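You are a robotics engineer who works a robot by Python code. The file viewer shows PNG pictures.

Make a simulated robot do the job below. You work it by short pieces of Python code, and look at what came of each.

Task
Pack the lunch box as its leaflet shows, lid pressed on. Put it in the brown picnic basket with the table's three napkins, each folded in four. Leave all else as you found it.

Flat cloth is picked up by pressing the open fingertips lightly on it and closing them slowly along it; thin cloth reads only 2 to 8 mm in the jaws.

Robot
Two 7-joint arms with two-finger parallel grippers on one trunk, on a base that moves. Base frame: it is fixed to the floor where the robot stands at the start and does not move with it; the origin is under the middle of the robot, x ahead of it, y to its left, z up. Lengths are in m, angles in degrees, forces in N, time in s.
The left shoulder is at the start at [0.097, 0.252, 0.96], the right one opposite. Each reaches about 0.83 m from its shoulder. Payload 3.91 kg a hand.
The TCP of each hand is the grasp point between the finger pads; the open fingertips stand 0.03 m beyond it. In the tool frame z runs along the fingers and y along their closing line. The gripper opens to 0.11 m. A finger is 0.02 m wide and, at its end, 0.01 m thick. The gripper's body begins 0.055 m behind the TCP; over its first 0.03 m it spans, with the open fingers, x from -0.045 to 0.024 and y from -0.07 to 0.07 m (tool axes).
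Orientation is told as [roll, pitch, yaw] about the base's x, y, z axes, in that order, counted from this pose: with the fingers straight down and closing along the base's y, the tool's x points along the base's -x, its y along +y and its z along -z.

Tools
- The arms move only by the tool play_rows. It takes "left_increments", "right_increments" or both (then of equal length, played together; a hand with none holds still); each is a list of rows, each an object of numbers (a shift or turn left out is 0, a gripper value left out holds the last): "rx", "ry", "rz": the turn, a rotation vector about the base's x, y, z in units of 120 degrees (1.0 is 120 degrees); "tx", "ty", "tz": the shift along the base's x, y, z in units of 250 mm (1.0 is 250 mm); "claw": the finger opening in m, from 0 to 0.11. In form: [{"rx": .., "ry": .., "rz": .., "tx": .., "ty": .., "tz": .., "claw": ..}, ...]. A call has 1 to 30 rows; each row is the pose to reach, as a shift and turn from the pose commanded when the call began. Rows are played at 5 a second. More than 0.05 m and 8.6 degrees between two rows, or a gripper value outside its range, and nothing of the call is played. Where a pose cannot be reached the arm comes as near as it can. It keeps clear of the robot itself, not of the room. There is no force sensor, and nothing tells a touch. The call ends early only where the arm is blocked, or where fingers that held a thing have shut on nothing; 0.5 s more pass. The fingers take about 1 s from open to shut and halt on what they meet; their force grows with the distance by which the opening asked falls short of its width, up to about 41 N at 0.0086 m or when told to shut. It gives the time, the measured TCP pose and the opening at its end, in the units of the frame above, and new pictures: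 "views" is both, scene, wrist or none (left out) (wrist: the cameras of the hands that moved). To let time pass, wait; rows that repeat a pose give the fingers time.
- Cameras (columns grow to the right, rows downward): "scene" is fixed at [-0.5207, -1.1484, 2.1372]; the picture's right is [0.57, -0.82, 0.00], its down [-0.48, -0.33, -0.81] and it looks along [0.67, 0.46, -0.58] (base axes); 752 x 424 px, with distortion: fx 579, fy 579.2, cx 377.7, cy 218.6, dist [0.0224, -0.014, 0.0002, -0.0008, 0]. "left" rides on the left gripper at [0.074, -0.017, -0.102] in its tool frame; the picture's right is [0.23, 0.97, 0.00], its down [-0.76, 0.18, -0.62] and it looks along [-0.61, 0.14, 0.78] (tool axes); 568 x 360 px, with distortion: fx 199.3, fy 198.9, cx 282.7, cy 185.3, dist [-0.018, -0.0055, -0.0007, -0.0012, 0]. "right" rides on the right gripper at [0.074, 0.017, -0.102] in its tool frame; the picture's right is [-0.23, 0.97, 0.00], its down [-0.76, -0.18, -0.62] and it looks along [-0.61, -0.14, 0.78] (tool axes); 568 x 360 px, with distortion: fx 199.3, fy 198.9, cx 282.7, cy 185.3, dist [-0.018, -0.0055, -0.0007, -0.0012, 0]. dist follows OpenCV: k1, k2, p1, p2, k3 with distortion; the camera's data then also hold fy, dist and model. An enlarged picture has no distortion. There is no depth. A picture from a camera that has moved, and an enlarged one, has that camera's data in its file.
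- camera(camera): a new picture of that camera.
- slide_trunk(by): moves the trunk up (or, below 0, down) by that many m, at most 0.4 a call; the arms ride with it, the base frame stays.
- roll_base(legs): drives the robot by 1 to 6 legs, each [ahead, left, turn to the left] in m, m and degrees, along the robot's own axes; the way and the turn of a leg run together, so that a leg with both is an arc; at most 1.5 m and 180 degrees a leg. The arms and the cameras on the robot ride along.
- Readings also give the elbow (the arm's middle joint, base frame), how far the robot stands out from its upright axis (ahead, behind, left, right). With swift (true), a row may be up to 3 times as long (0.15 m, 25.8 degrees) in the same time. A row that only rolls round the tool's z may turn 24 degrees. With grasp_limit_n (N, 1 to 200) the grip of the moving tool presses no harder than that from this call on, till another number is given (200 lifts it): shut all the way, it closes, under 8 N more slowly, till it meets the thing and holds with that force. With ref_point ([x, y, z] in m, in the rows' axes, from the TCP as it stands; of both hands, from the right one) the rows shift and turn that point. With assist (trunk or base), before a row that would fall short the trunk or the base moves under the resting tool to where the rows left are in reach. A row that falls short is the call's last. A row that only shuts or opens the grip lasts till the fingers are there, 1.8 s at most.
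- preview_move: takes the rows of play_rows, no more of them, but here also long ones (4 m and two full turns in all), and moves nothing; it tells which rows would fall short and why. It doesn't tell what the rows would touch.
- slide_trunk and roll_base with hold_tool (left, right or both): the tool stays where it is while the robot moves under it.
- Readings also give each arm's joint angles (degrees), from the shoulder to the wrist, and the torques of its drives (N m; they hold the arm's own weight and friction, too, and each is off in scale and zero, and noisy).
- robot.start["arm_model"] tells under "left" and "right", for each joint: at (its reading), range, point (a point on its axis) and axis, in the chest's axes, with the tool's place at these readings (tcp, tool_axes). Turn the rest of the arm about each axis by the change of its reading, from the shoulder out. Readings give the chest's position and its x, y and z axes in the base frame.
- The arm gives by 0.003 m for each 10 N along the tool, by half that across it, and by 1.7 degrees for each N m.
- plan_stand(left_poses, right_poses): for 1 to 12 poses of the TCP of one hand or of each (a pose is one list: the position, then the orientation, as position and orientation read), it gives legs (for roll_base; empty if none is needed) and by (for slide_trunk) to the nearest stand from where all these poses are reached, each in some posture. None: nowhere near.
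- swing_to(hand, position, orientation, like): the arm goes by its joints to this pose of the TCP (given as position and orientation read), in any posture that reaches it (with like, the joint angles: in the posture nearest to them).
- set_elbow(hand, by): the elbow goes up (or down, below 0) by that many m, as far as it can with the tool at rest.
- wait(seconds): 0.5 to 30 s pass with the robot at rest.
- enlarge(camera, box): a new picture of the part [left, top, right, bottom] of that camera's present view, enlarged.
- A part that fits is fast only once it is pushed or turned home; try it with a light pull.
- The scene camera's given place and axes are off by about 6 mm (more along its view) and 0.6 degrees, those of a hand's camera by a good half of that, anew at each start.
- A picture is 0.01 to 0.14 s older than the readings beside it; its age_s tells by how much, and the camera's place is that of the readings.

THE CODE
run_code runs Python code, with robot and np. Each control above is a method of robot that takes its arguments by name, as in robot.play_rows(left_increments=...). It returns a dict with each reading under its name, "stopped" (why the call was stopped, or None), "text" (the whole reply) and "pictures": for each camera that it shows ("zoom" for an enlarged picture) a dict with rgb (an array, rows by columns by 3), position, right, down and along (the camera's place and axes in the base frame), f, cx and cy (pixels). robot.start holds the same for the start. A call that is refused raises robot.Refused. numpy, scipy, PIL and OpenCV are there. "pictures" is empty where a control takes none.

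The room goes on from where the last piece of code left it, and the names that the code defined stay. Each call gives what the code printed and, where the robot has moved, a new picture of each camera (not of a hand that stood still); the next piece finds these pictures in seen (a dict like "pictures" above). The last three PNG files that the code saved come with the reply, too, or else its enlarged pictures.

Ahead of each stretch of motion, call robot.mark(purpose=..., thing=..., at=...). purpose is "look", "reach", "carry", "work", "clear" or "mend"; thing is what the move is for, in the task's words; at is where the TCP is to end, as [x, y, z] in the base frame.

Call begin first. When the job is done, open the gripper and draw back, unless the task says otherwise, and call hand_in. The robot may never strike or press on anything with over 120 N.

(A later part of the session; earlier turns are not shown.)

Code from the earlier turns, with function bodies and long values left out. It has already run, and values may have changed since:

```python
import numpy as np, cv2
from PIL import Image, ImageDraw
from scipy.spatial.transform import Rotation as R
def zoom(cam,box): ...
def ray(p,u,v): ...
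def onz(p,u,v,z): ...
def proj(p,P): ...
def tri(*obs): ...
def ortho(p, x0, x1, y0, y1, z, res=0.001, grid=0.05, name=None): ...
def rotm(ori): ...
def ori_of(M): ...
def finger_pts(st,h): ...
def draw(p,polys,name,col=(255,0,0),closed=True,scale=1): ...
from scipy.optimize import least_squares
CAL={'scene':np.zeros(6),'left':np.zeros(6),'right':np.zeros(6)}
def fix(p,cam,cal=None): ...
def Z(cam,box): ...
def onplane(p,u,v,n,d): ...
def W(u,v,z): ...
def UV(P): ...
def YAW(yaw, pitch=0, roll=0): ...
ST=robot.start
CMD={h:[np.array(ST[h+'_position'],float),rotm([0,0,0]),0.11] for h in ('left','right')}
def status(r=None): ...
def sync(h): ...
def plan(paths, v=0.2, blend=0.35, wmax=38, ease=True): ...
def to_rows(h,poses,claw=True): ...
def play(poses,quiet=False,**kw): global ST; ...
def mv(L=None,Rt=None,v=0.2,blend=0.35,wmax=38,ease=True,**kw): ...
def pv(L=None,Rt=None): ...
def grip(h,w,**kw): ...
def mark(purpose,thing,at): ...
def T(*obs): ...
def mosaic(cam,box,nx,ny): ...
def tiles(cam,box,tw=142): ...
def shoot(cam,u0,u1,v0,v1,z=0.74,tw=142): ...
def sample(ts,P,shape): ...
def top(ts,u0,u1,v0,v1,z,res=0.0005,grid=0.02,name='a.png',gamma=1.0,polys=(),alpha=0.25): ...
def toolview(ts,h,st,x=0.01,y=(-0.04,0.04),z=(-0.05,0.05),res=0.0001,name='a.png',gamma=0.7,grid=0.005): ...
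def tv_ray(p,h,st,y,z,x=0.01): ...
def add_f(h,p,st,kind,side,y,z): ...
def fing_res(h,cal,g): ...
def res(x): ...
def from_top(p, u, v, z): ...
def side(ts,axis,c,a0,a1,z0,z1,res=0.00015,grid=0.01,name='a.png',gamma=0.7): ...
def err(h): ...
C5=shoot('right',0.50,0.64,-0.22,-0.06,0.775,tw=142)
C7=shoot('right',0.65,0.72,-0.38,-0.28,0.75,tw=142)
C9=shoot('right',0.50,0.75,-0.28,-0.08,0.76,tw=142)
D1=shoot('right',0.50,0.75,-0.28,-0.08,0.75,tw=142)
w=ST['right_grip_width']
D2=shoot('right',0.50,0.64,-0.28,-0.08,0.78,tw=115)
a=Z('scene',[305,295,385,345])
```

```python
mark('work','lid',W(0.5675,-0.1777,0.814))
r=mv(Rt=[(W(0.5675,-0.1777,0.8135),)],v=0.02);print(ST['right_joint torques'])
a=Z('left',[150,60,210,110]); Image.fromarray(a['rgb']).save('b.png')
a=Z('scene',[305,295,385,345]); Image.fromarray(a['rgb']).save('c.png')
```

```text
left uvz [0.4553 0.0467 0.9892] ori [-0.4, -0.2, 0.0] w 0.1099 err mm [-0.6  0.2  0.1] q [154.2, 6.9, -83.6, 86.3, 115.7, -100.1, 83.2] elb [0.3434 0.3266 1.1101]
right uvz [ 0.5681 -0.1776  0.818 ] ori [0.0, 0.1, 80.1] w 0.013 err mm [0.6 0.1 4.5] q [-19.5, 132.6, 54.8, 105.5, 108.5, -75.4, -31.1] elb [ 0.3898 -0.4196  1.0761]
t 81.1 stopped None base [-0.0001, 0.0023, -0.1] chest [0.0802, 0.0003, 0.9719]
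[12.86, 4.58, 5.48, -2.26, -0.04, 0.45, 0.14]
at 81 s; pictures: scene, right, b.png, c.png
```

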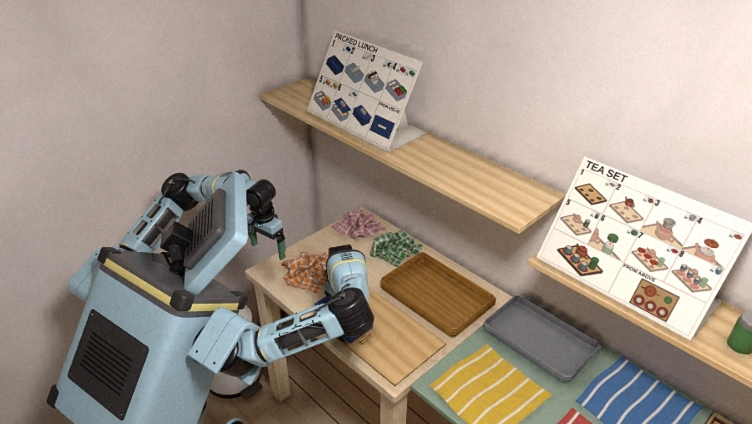

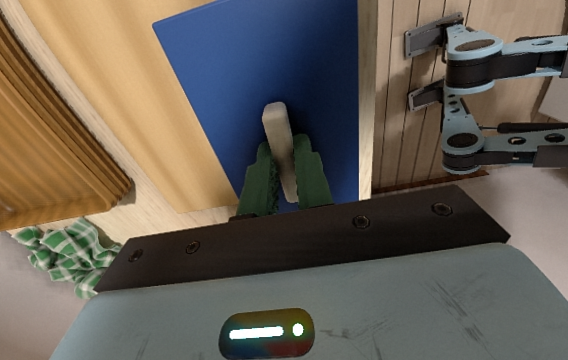

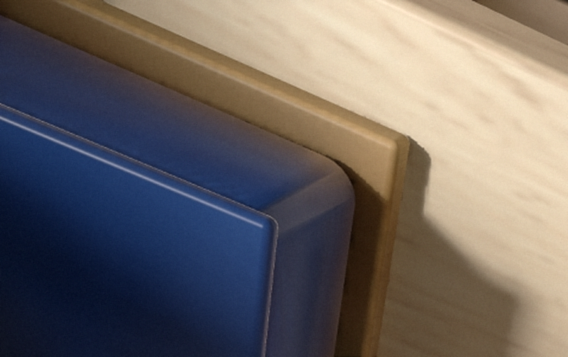

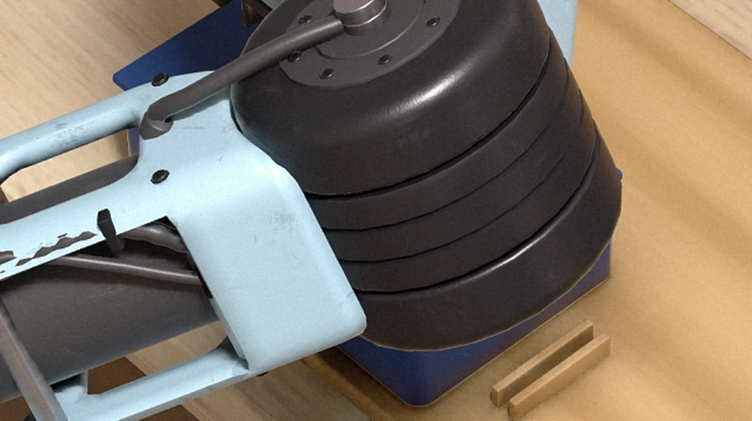

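```python
for zc in (0.808,0.803):
    r=mv(Rt=[(W(0.5675,-0.1777,zc),)],v=0.015,ease=False,quiet=True);print(zc,UV(ST['right_position']),ST['right_orientation'],ST['right_joint torques'])
    if ST['right_position'][2]<0.8155: break
a=Z('left',[150,60,210,110]); Image.fromarray(a['rgb']).save('b.png')
a=Z('scene',[305,295,385,345]); Image.fromarray(a['rgb']).save('c.png')
```

```text
0.808 [ 0.5681 -0.177   0.8178] [-0.1, 0.1, 80.1] [7.55, 4.89, 2.09, -1.15, -0.02, 0.97, 0.14]
0.803 [ 0.5679 -0.1775  0.8167] [-0.1, 0.1, 80.1] [4.47, 5.03, 0.49, -0.19, 0.12, 1.29, 0.08]
at 83 s; pictures: scene, b.png, c.png
```

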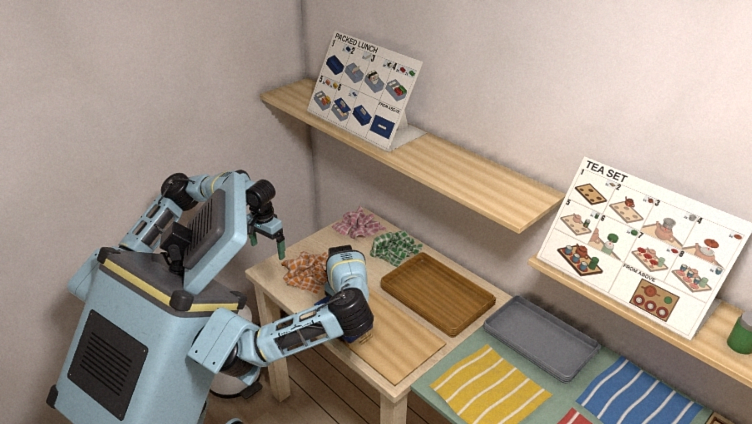

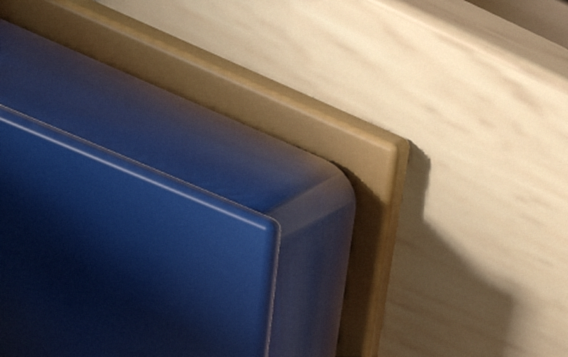

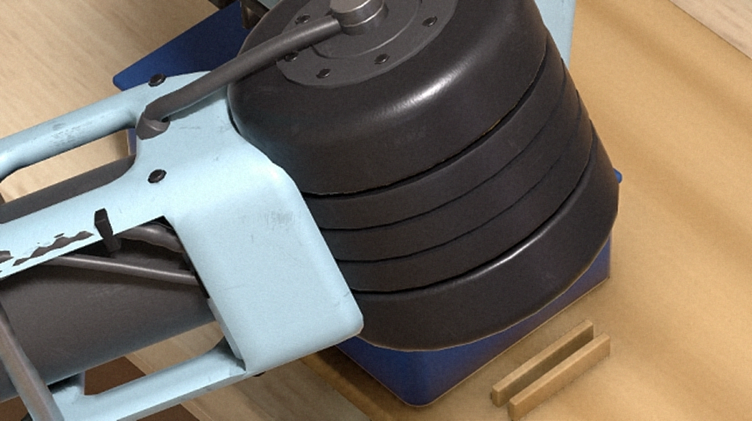

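```python
mark('work','lid',W(0.5675,-0.1777,0.826))
r=mv(Rt=[(W(0.5677,-0.1777,0.816),),(W(0.5677,-0.1777,0.826),)],v=[0.03,0.015]);print(ST['right_joint torques'])
a=Z('left',[150,60,210,110]); Image.fromarray(a['rgb']).save('b.png')
a=Z('scene',[305,295,385,345]); Image.fromarray(a['rgb']).save('c.png')
```

```text
left uvz [0.4561 0.0466 0.9892] ori [-0.4, -0.2, 0.0] w 0.1099 err mm [0.2 0.1 0.1] q [154.2, 6.9, -83.5, 86.3, 115.7, -100.1, 83.2] elb [0.3435 0.3266 1.1111]
right uvz [ 0.5679 -0.1774  0.8246] ori [-0.1, 0.1, 80.1] w 0.013 err mm [ 0.2  0.3 -1.4] q [-18.5, 132.6, 54.8, 105.5, 109.2, -76.0, -31.2] elb [ 0.3878 -0.4188  1.0799]
t 84.5 stopped None base [-0.0001, 0.0023, -0.1] chest [0.0812, -0.0001, 0.9719]
[19.94, 3.25, 9.06, -3.4, -0.05, 0.01, 0.19]
at 84 s; pictures: scene, right, b.png, c.png
```

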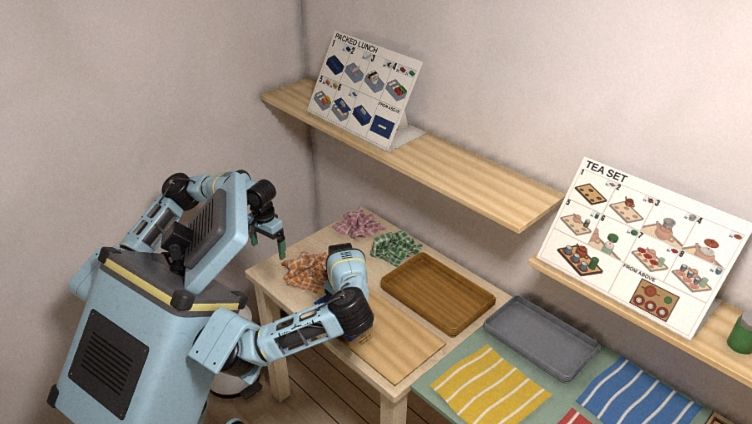

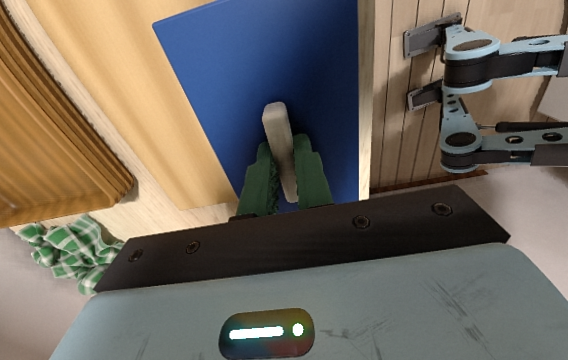

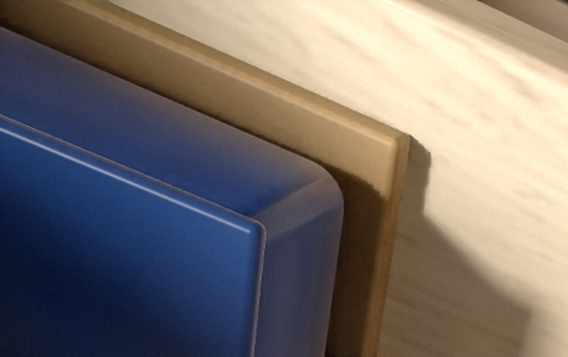

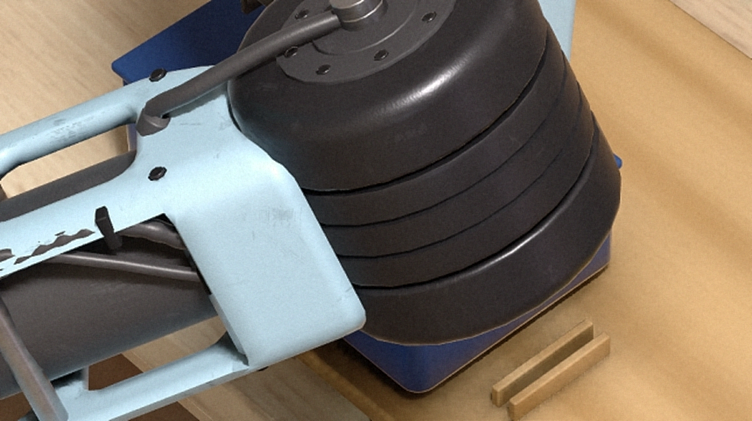

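```python
SB=shoot('scene',0.47,1.09,-0.52,0.28,0.74,tw=125)
top(SB,0.46,1.12,-0.54,0.30,0.727,res=0.0007,grid=0.05,name='a.png',alpha=0.2)
top(SB,0.72,1.06,-0.52,-0.06,0.765,res=0.0005,grid=0.02,name='b.png',alpha=0.2)
LN=shoot('left',0.52,0.80,-0.02,0.24,0.73,tw=95)
top(LN,0.50,0.80,-0.04,0.26,0.73,res=0.0003,grid=0.02,name='c.png',alpha=0.15);
print(ST['stands out'])
```

```text
[0.59, 0.32, 0.32, 0.56]
at 84 s; pictures: a.png, b.png, c.png
```

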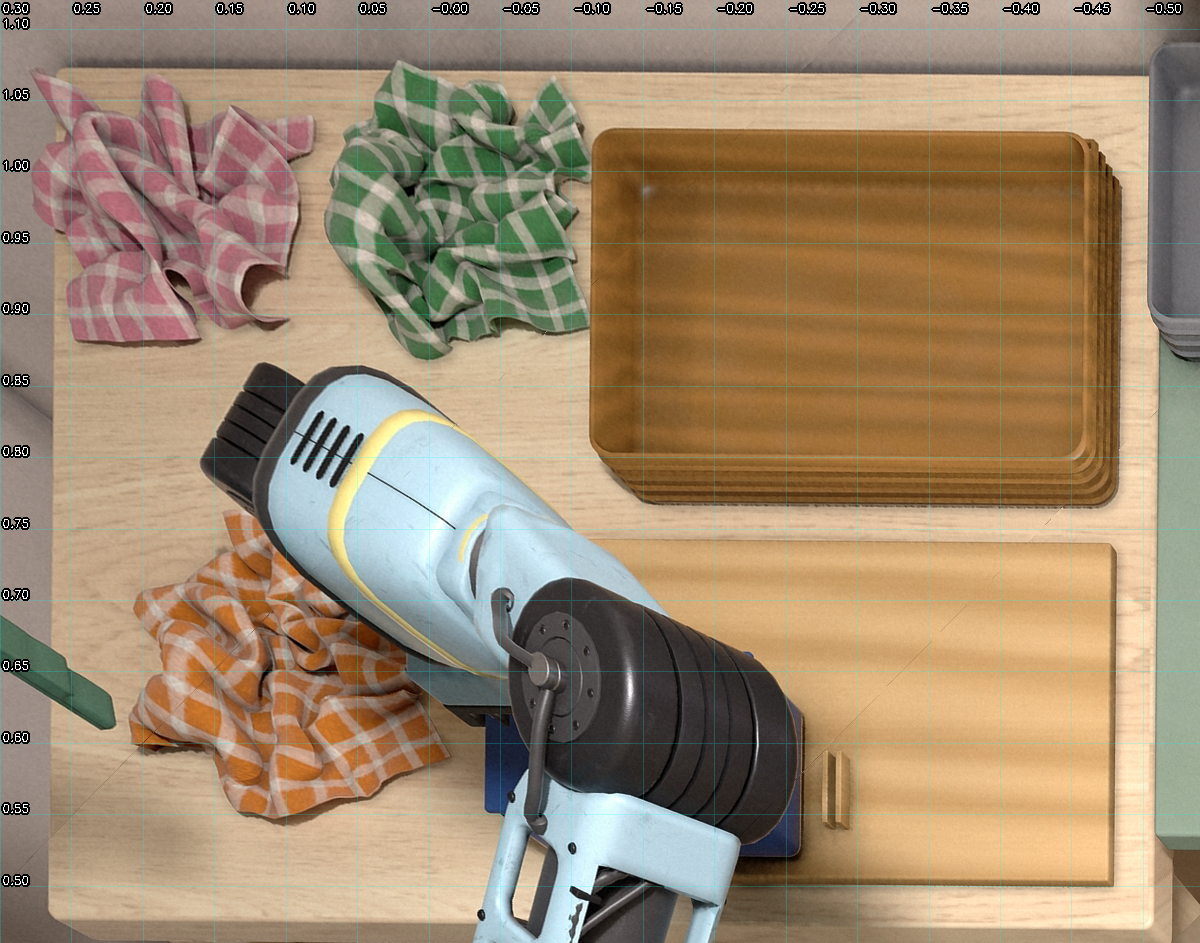

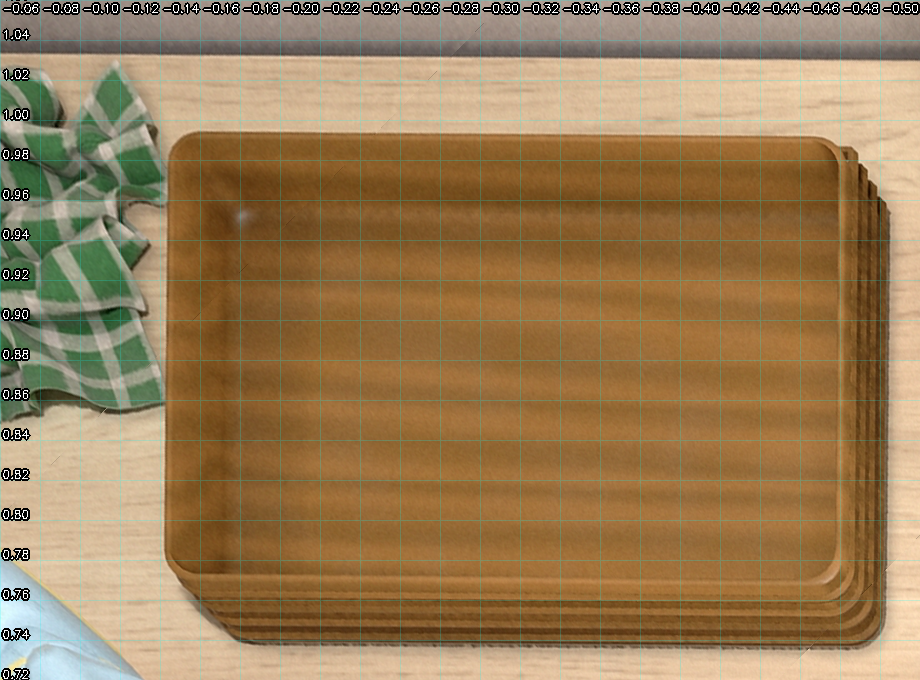

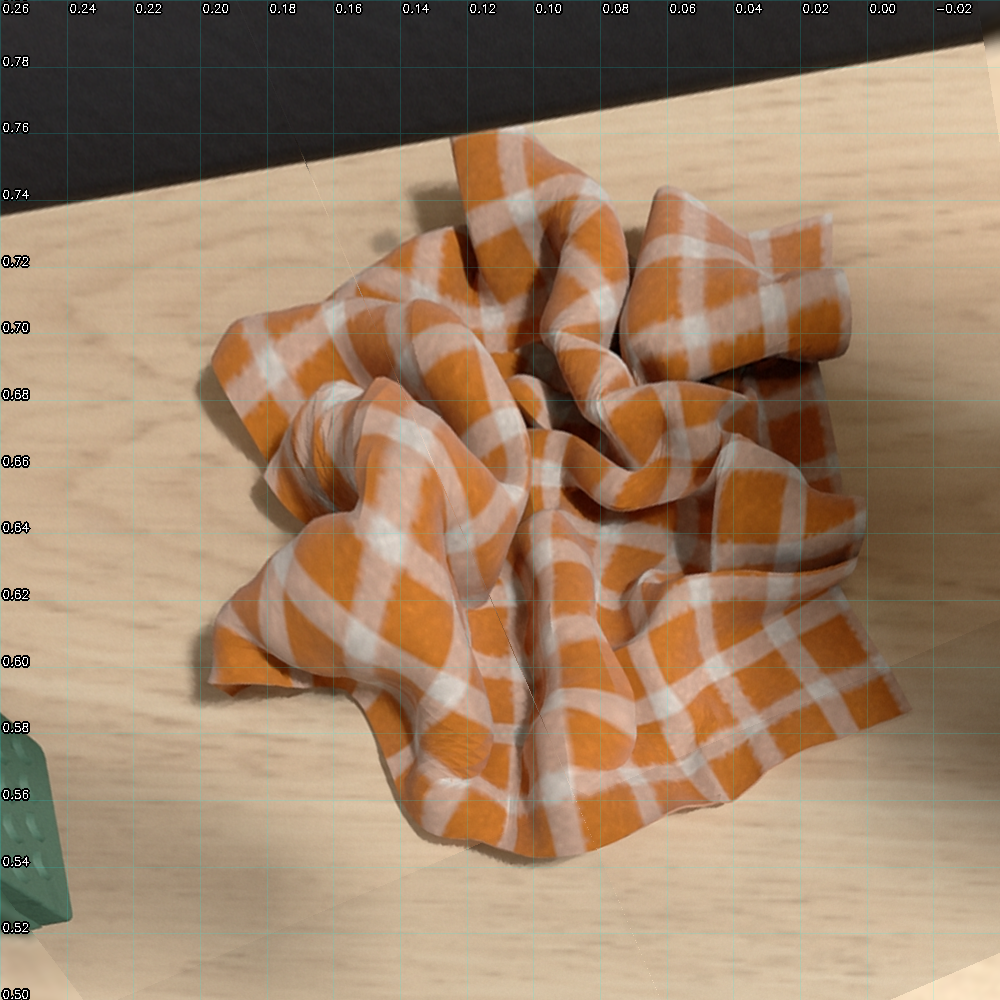

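```python
mark('carry','lunch box',W(0.881,-0.413,0.817))
r=mv(Rt=[(W(0.5677,-0.1777,0.84),),(W(0.60,-0.21,0.882),YAW(55))],v=[0.05,0.08],wmax=30,quiet=True); print(err('right'))
e0=np.array(ST['right_position'])-CMD['right'][0]
ST=robot.roll_base(legs=[[0.174,-0.0754,-10]])
for h in CMD: sync(h)
CMD['right'][0]-=np.array([0,0,e0[2]])
status(); print(ST['stands out'])
```

```text
[ 0.3759  0.0648 -0.5   ]
left uvz [ 0.6388 -0.096   0.9886] ori [-0.3, -0.1, -10.4] w 0.1099 err mm [0. 0. 0.] q [154.3, 6.9, -83.5, 86.2, 115.7, -100.2, 83.2] elb [0.578  0.2003 1.1101]
right uvz [ 0.7345 -0.3739  0.8813] ori [-0.1, 0.1, 34.8] w 0.0128 err mm [ 0.   0.  -0.5] q [-12.8, 133.0, 53.4, 95.5, 115.0, -82.5, -6.8] elb [ 0.475  -0.5408  1.099 ]
t 88.6 stopped None base [0.1695, -0.0894, -10.6] chest [0.2485, -0.1048, 0.9707]
[0.61, 0.32, 0.32, 0.56]
at 89 s; pictures: scene, right, left
```

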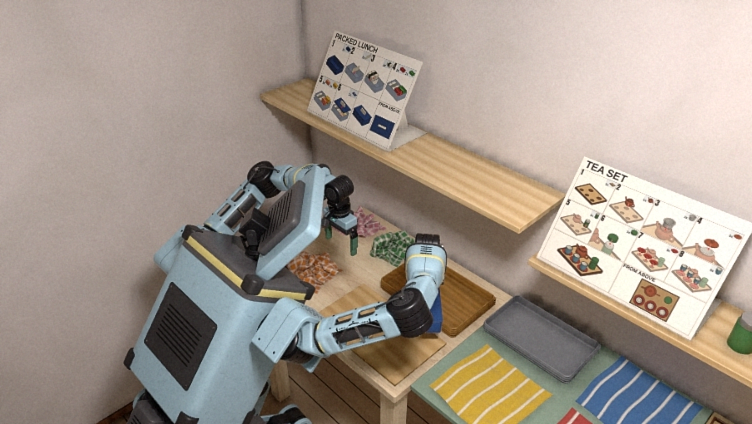

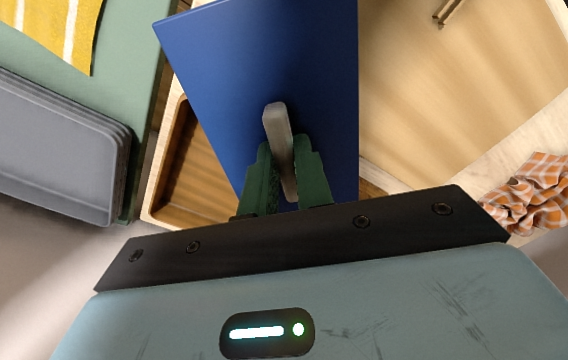

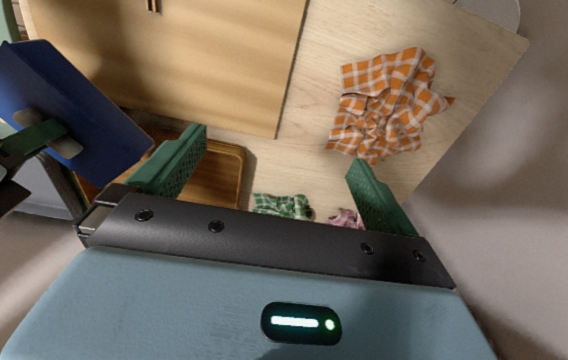

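```python
pv(Rt=[(W(0.879,-0.408,0.875),YAW(0)),(W(0.879,-0.408,0.815),YAW(0))])
r=mv(Rt=[(W(0.879,-0.408,0.88),YAW(0)),(W(0.879,-0.408,0.862),)],v=[0.1,0.05],wmax=30)
E1=shoot('right',0.72,1.0,-0.50,-0.13,0.76,tw=190)
top(E1,0.70,1.02,-0.52,-0.10,0.765,res=0.0005,grid=0.02,name='a.png',alpha=0.15);print(UV(E1[0]['position']))
a=Z('scene',[375,240,505,340]); Image.fromarray(a['rgb']).save('c.png')
```

```text
right hand would fall short: row 1, 2 (row 1: joint 2 at its end (1 is at the shoulder); short by 0.019 m and 6.0 degrees; another posture of the arm reaches the last pose; with assist the robot looks for a place from which the rows are in reach)
!! clock: 91.4
left_position: [0.6124, -0.2056, 0.9889]
left_orientation: [-0.4, -0.2, -10.4]
left_grip_width: 0.1099
left_joint angles: [154.4, 6.9, -83.6, 86.2, 115.8, -100.0, 83.2]
left_joint torques: [17.13, 2.94, 7.22, -2.43, -0.04, -0.06, 0.0]
left_elbow: [0.6041, 0.097, 1.1109]
right_position: [0.7777, -0.5479, 0.8801]
right_orientation: [-0.1, 0.1, -4.8]
right_grip_width: 0.0128
right_joint angles: [-42.2, 146.7, 92.2, 51.9, 91.7, -101.2, 13.4]
right_joint torques: [26.53, 0.42, 7.34, -0.64, 0.1, 0.08, 0.17]
right_elbow: [0.475, -0.5631, 1.0101]
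right hand out of reach, approached as far as the arm can: row 8 (row 8: joint 2 at its end (1 is at the shoulder); short by 0.007 m and 2.0 degrees)
right joints allow a turn about the tool's z of: [150.0, -180.0]
trunk travel left (down, up): [-0.217, 0.297]
robot x, y, heading: [0.1699, -0.0896, -10.6]
stands out: [0.73, 0.32, 0.32, 0.48]
chest position: [0.2485, -0.1048, 0.9711]
chest axes: [[0.7753, -0.142, -0.6154], [0.1803, 0.9836, 0.0002], [0.6052, -0.1111, 0.7882]]
left uvz [ 0.6388 -0.0961  0.9889] ori [-0.4, -0.2, -10.4] w 0.1099 err mm [ 0.  -0.1  0.3] q [154.4, 6.9, -83.6, 86.2, 115.8, -100.0, 83.2] elb [0.5781 0.2004 1.1109]
right uvz [ 0.861  -0.4045  0.8801] ori [-0.1, 0.1, -4.8] w 0.0128 err mm [-18.    3.5  18.1] q [-42.2, 146.7, 92.2, 51.9, 91.7, -101.2, 13.4] elb [ 0.5656 -0.4721  1.0101]
t 91.4 stopped None base [0.1699, -0.0896, -10.6] chest [0.2485, -0.1048, 0.9711]
Traceback (most recent call last):
  File "code45", line 3, in <module>
    r=mv(Rt=[(W(0.879,-0.408,0.88),YAW(0)),(W(0.879,-0.408,0.862),)],v=[0.1,0.05],wmax=30)
  File "code9", line 75, in mv
    return play(plan(paths,v,blend,wmax,ease),**kw)
  File "code9", line 70, in play
    print('!!',r['text']); status(); raise RuntimeError('move stopped')
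                                     ^^^^^^^^^^^^^^^^^^^^^^^^^^^^^^^^^^
RuntimeError: move stopped
at 91 s; pictures: scene, right
```

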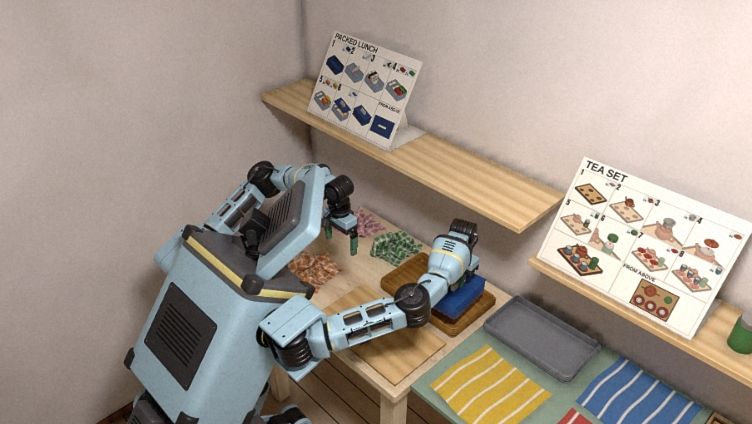

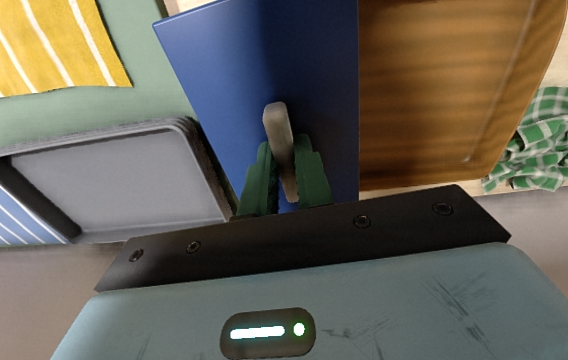

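```python
sync('right')
AM=robot.start['arm_model']
def chest(st=None):
    st=st or ST
    A=np.array(st['chest axes']).T; u_,_,vt=np.linalg.svd(A)
    return np.array(st['chest position']),u_@vt
def fk(h,q,ch=None):
    m=AM[h]; cp,cA=ch or chest(); Rm=np.eye(3); t=np.zeros(3); pts=[]; axs=[]
    for i in range(7):
        p=np.array(m['point'][i]); a=np.array(m['axis'][i]); a=a/np.linalg.norm(a)
        pts.append(cp+cA@(Rm@p+t)); axs.append(cA@Rm@a)
        Ri=R.from_rotvec(a*np.radians(q[i]-m['at'][i])).as_matrix()
        t=t+Rm@(p-Ri@p); Rm=Rm@Ri
    return cp+cA@(Rm@np.array(m['tcp'])+t), cA@Rm@np.array(m['tool_axes']).T, np.array(pts), np.array(axs)
for h in ('left','right'):
    P,M,pts,_=fk(h,ST[h+'_joint angles']); print(P-ST[h+'_position'],ori_of(M),UV(pts))
def ik(h,P,M,q0,margin=3,ch=None,wq=0.002):
    rg=np.array(AM[h]['range']); lo=rg[:,0]+margin; hi=rg[:,1]-margin; q0=np.clip(q0,lo+.01,hi-.01)
    def f(q):
        p,m,_,_=fk(h,q,ch)
        return np.r_[(p-P)*100,R.from_matrix(m@M.T).as_rotvec()*20,(q-q0)*wq]
    s=least_squares(f,q0,bounds=(lo,hi),max_nfev=60)
    return s.x,np.linalg.norm(s.fun[:3])*10,np.degrees(np.linalg.norm(s.fun[3:6])/20)
for tgt in [(0.879,-0.408,0.858),(0.874,-0.408,0.858),(0.871,-0.41,0.858)]:
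    print(tgt); pv(Rt=[(W(*tgt),YAW(0)),(W(tgt[0],tgt[1],0.815),YAW(0))])
E1=shoot('right',0.72,1.0,-0.50,-0.13,0.76,tw=190)
top(E1,0.70,1.02,-0.52,-0.10,0.765,res=0.0005,grid=0.02,name='a.png',alpha=0.15);print(UV(E1[0]['position']))
E2=shoot('left',0.5,1.0,-0.50,0.27,0.74,tw=142)
top(E2,0.46,1.02,-0.52,0.28,0.727,res=0.0007,grid=0.05,name='b.png',alpha=0.15);
```

```text
[ 0.0001 -0.0001  0.0003] [ -0.4533  -0.22   -10.3737] [[ 0.2799  0.1218  0.9588]
 [ 0.2804  0.1918  0.9588]
 [ 0.3692  0.2032  1.0029]
 [ 0.578   0.2002  1.1104]
 [ 0.6154  0.1096  1.1413]
 [ 0.6382 -0.0946  1.1792]
 [ 0.6385 -0.0951  1.1242]]
[-0.0002 -0.0004 -0.0004] [-0.1442  0.1304 -4.8726] [[ 0.2775 -0.2422  0.9588]
 [ 0.277  -0.3122  0.9587]
 [ 0.3589 -0.3675  0.973 ]
 [ 0.566  -0.4718  1.0101]
 [ 0.6669 -0.4696  1.0298]
 [ 0.8612 -0.4043  1.0698]
 [ 0.8612 -0.4045  1.0148]]
(0.879, -0.408, 0.858)
right hand would fall short: row 1, 2 (row 1: joint 2 at its end (1 is at the shoulder); short by 0.027 m and 5.0 degrees; another posture of the arm reaches the last pose; with assist the robot looks for a place from which the rows are in reach)
(0.874, -0.408, 0.858)
right hand would fall short: row 1, 2 (row 1: joint 2 at its end (1 is at the shoulder); short by 0.022 m and 4.0 degrees; another posture of the arm reaches the last pose; with assist the robot looks for a place from which the rows are in reach)
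(0.871, -0.41, 0.858)
right hand would fall short: row 1 (row 1: joint 2 at its end (1 is at the shoulder); short by 0.017 m and 3.0 degrees; another posture of the arm reaches the last pose; with assist the robot looks for a place from which the rows are in reach)
[ 0.7913 -0.3978  0.9798]
at 91 s; pictures: scene, a.png, b.png
```

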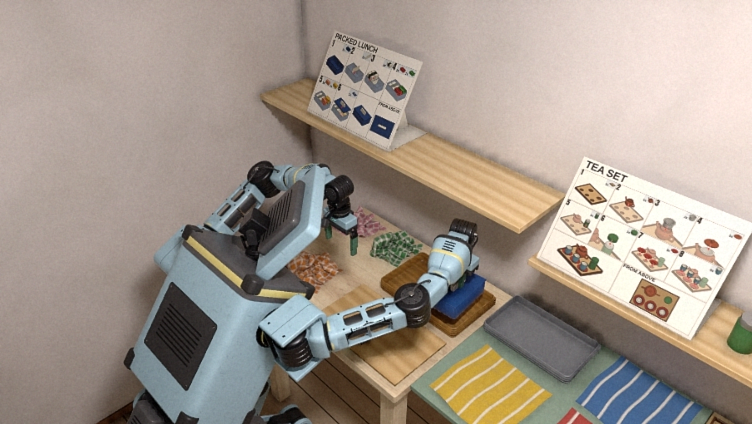

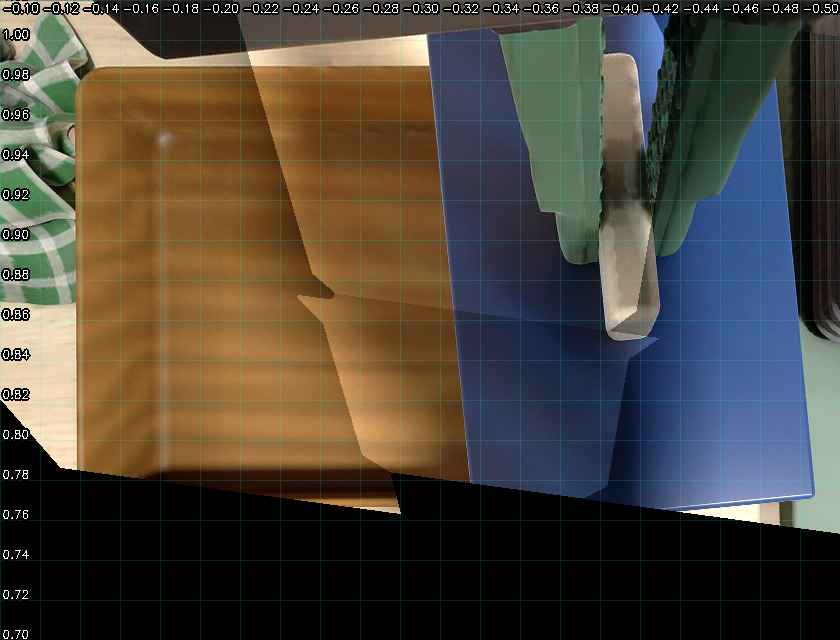

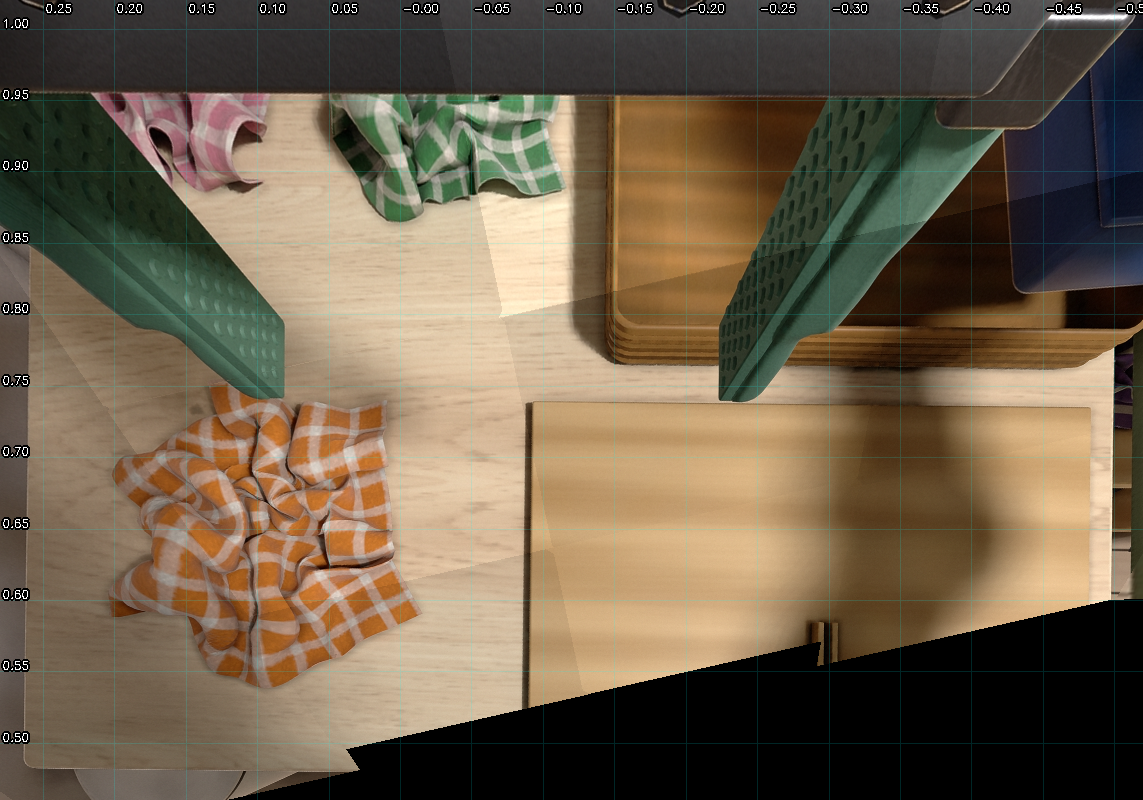

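```python
for tgt in [(0.868,-0.414,0.857),(0.870,-0.414,0.857)]:
    print(tgt); pv(Rt=[(W(0.865,-0.412,0.866),YAW(0)),(W(*tgt),YAW(0)),(W(0.873,tgt[1],0.83),YAW(0)),(W(0.874,tgt[1],0.814),YAW(0))])
top(E2,0.72,0.90,-0.52,-0.10,0.765,res=0.0004,grid=0.02,name='b.png',alpha=0.15);
top(C7,0.72,0.90,-0.52,-0.10,0.765,res=0.0004,grid=0.02,name='c.png',alpha=0.15);
```

```text
(0.868, -0.414, 0.857)
right hand would fall short: row 3, 4 (row 3: joint 2 at its end (1 is at the shoulder); short by 0.009 m and 0.0 degrees; another posture of the arm reaches the last pose; with assist the robot looks for a place from which the rows are in reach)
(0.87, -0.414, 0.857)
right hand would fall short: row 2, 3, 4 (row 2: joint 2 at its end (1 is at the shoulder); short by 0.005 m and 0.0 degrees; another posture of the arm reaches the last pose; with assist the robot looks for a place from which the rows are in reach)
at 91 s; pictures: scene, b.png, c.png
```

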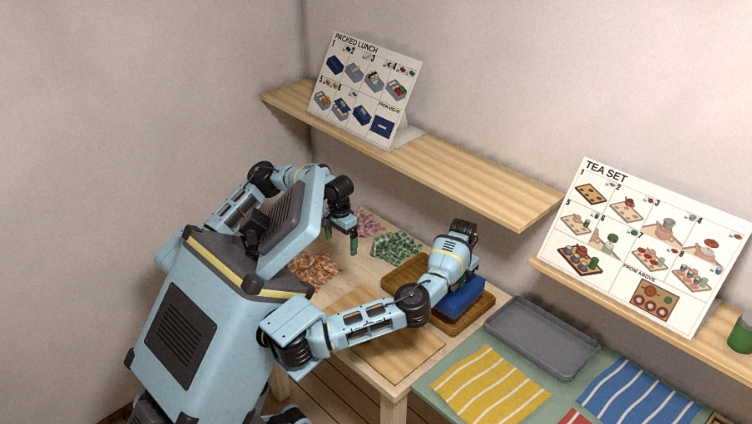

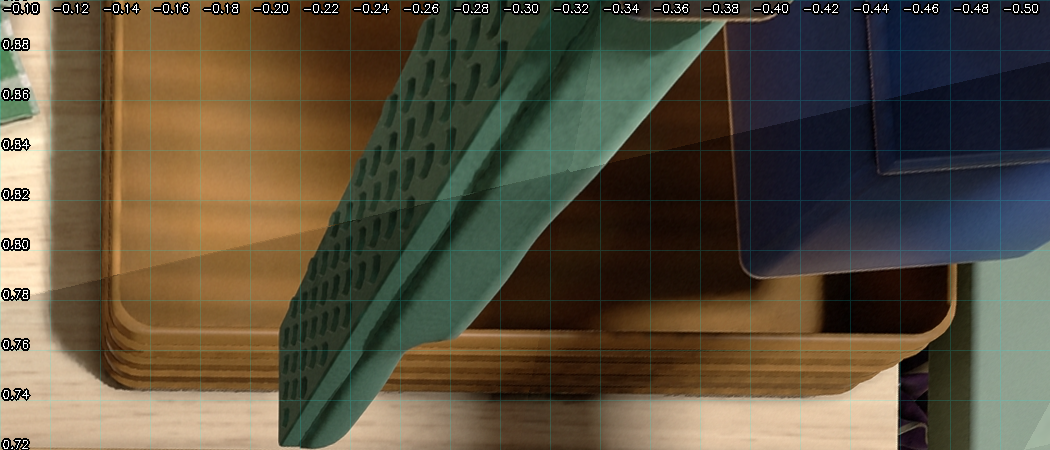

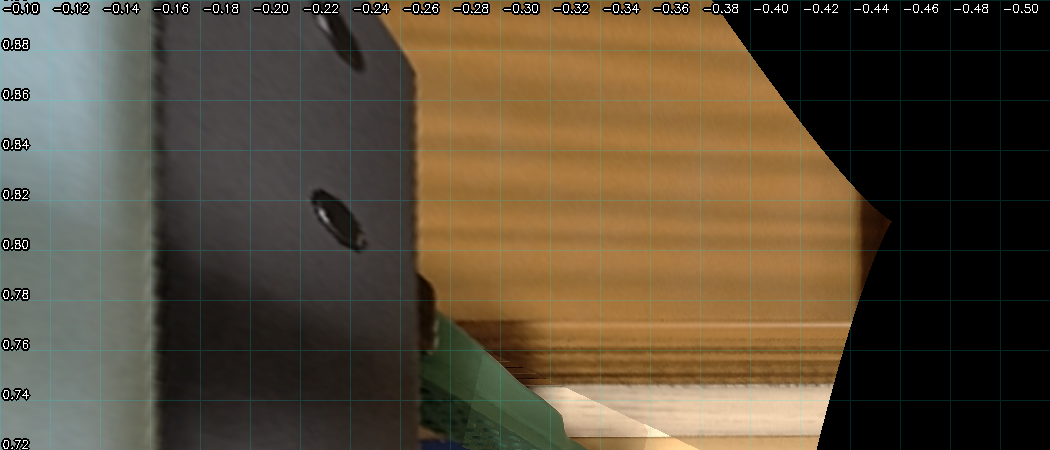

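```python
ST=robot.roll_base(legs=[[0.03,0,0]])
for h in CMD: sync(h)
status()
r=mv(Rt=[(W(0.878,-0.411,0.866),YAW(0)),(W(0.878,-0.411,0.845),)],v=[0.06,0.05],wmax=20)
a=Z('scene',[400,260,505,340]); Image.fromarray(a['rgb']).save('c.png')
a=Z('left',[20,60,260,230]); Image.fromarray(a['rgb']).save('b.png')
```

```text
left uvz [ 0.6671 -0.0961  0.9892] ori [-0.4, -0.2, -10.4] w 0.1099 err mm [0. 0. 0.] q [154.4, 6.9, -83.6, 86.2, 115.8, -100.0, 83.2] elb [0.6064 0.2003 1.1109]
right uvz [ 0.8895 -0.4044  0.8807] ori [-0.1, 0.1, -4.8] w 0.0128 err mm [0. 0. 0.] q [-42.2, 146.8, 92.2, 51.8, 91.8, -101.2, 13.3] elb [ 0.5948 -0.4709  1.0112]
t 92.8 stopped None base [0.1976, -0.0932, -10.3] chest [0.2763, -0.1102, 0.9713]
left uvz [ 0.6676 -0.0961  0.989 ] ori [-0.4, -0.2, -10.4] w 0.1099 err mm [ 0.5 -0.  -0.2] q [154.4, 6.9, -83.6, 86.2, 115.8, -100.0, 83.2] elb [0.6064 0.2003 1.1109]
right uvz [ 0.879  -0.4113  0.8451] ori [-0.1, -0.1, -10.1] w 0.0128 err mm [ 1.  -0.3  0.1] q [-45.0, 142.3, 91.1, 59.2, 91.9, -97.5, 21.5] elb [ 0.5838 -0.4941  0.994 ]
t 94.3 stopped None base [0.1977, -0.0932, -10.3] chest [0.2767, -0.1104, 0.9713]
at 94 s; pictures: scene, right, left, c.png, b.png
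```

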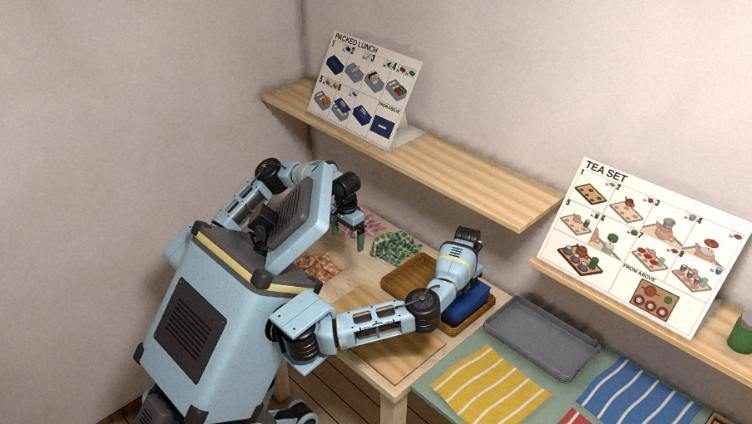

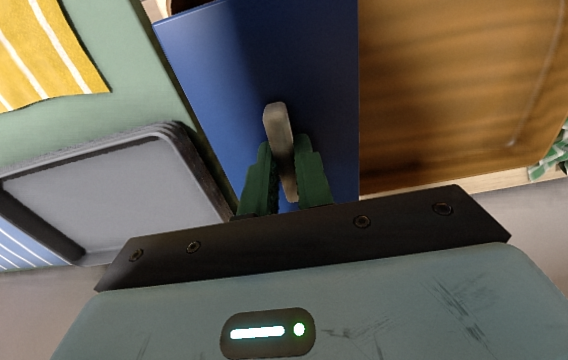

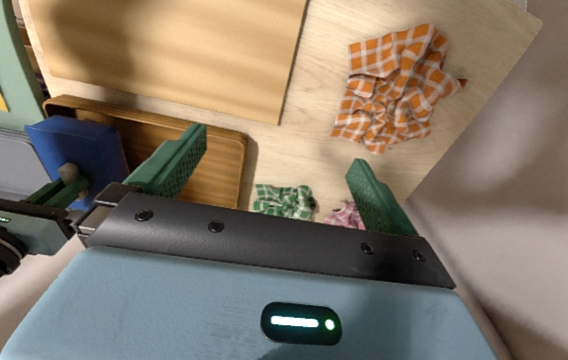

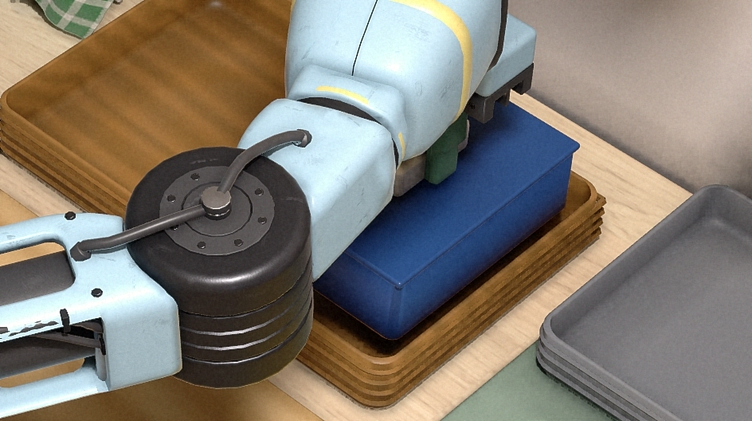

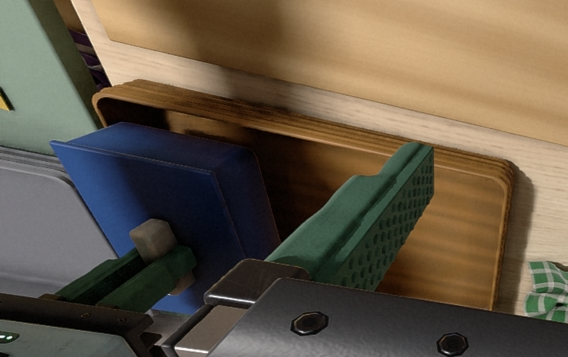

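```python
t0=ST['right_joint torques']
r=mv(Rt=[(W(0.877,-0.411,0.824),),(W(0.877,-0.411,0.8165),)],v=[0.05,0.02],quiet=True); print(err('right'),t0,ST['right_joint torques'])
if err('right')[2]<1.0:
    r=mv(Rt=[(W(0.877,-0.411,0.8135),)],v=0.02,quiet=True); print(err('right'),ST['right_joint torques'])
LN=shoot('left',0.52,0.80,-0.02,0.24,0.73,tw=95)
top(LN,0.50,0.80,-0.04,0.26,0.73,res=0.0003,grid=0.02,name='c.png',alpha=0.15);print(UV(LN[0]['position']))
FLo=tiles('left',[120,110,430,250],160); STLo=ST
toolview(FLo,'left',ST,y=(-0.08,0.08),z=(-0.05,0.04),res=0.00013,name='b.png')
```

```text
[ 0.6456 -0.2462 -0.4   ] [25.06, 0.68, 8.26, -1.34, 0.06, 0.04, 0.13] [25.78, 0.34, 8.47, -1.22, 0.01, 0.05, 0.14]
[ 0.5064 -1.1846 -0.2   ] [25.7, 0.11, 8.46, -1.05, 0.08, 0.08, 0.11]
[ 0.5934 -0.1131  1.0914]
at 97 s; pictures: scene, right, c.png, b.png
```

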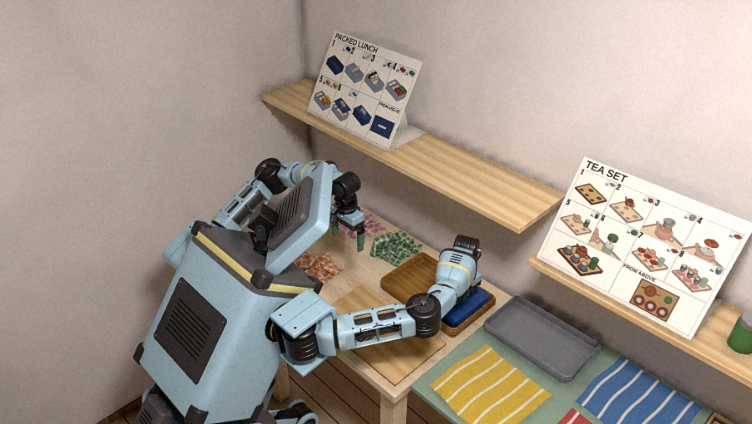

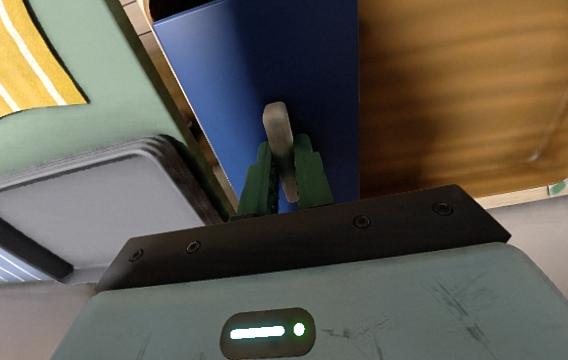

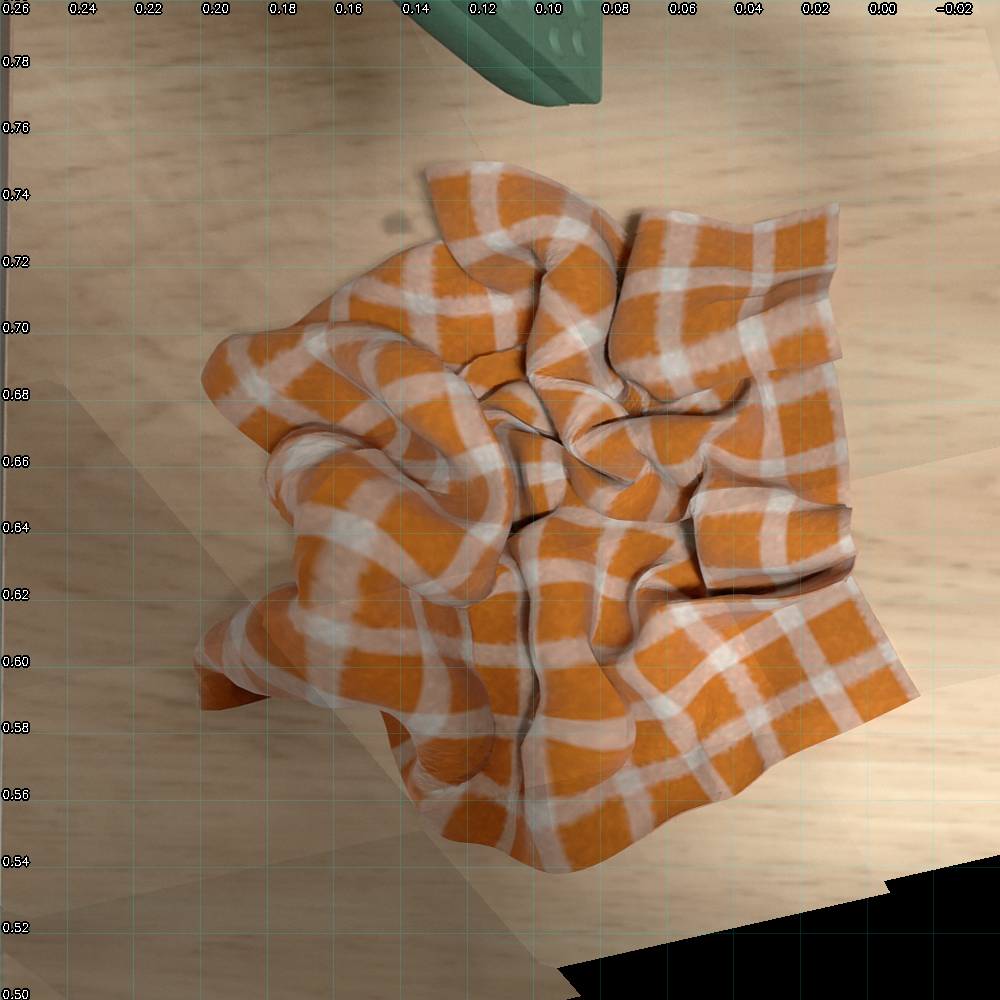

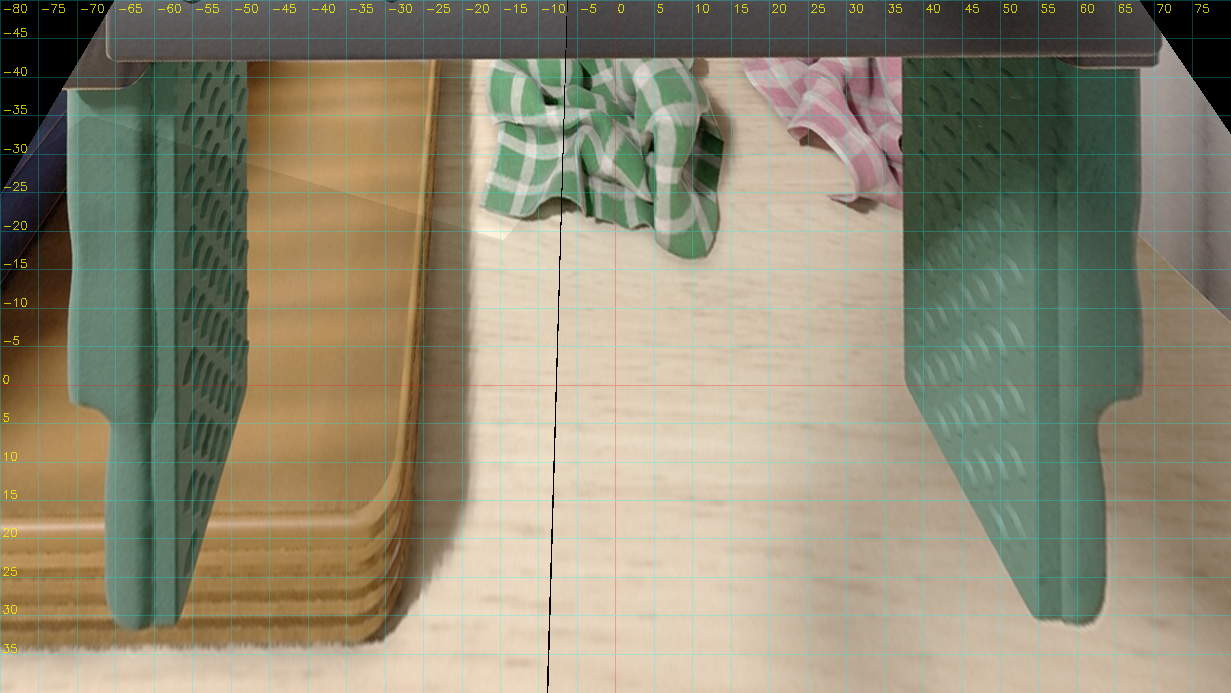

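```python
for zc in (0.8095,0.8065,0.8035):
    r=mv(Rt=[(W(0.877,-0.411,zc),)],v=0.02,quiet=True); print(zc,err('right'),ST['right_joint torques'])
    if ST['right_joint torques'][0]<24.0 or err('right')[2]>1.2: break
pl=fix(robot.camera(camera='left')['pictures']['left'],'left')
for z,a,b in ((-35,-71.0,68.3),(0,-70.9,68.6)):
    add_f('left',pl,ST,'outer',-1,a,z); add_f('left',pl,ST,'outer',1,b,z)
for z in (-35,28):
    add_f('left',pl,ST,'inner',-1,-57,z); add_f('left',pl,ST,'inner',1,54.6,z)
add_f('left',pl,ST,'tip',-1,-62,31.7); add_f('left',pl,ST,'tip',1,60,31.2)
def res(x): return np.array(fing_res('left',x[:6],[0.00048,0.0146,0.0])+list(x[:3]/np.radians(.3))+list(x[3:6]/np.array([.003,.003,.005])))
s=least_squares(res,np.zeros(6)+1e-5); x=s.x; print(np.degrees(x[:3]),x[3:]*1000,s.cost); CAL['left']=x
a=Z('scene',[400,260,505,340]); Image.fromarray(a['rgb']).save('c.png')
```

```text
0.8095 [ 0.7091 -1.7581  1.    ] [23.84, 1.29, 8.25, -1.08, 0.1, -0.06, 0.08]
[-0.0649  0.0166 -0.0966] [ 1.0869  0.7664 -0.2516] 0.7207678002611502
at 97 s; pictures: scene, right, c.png
```

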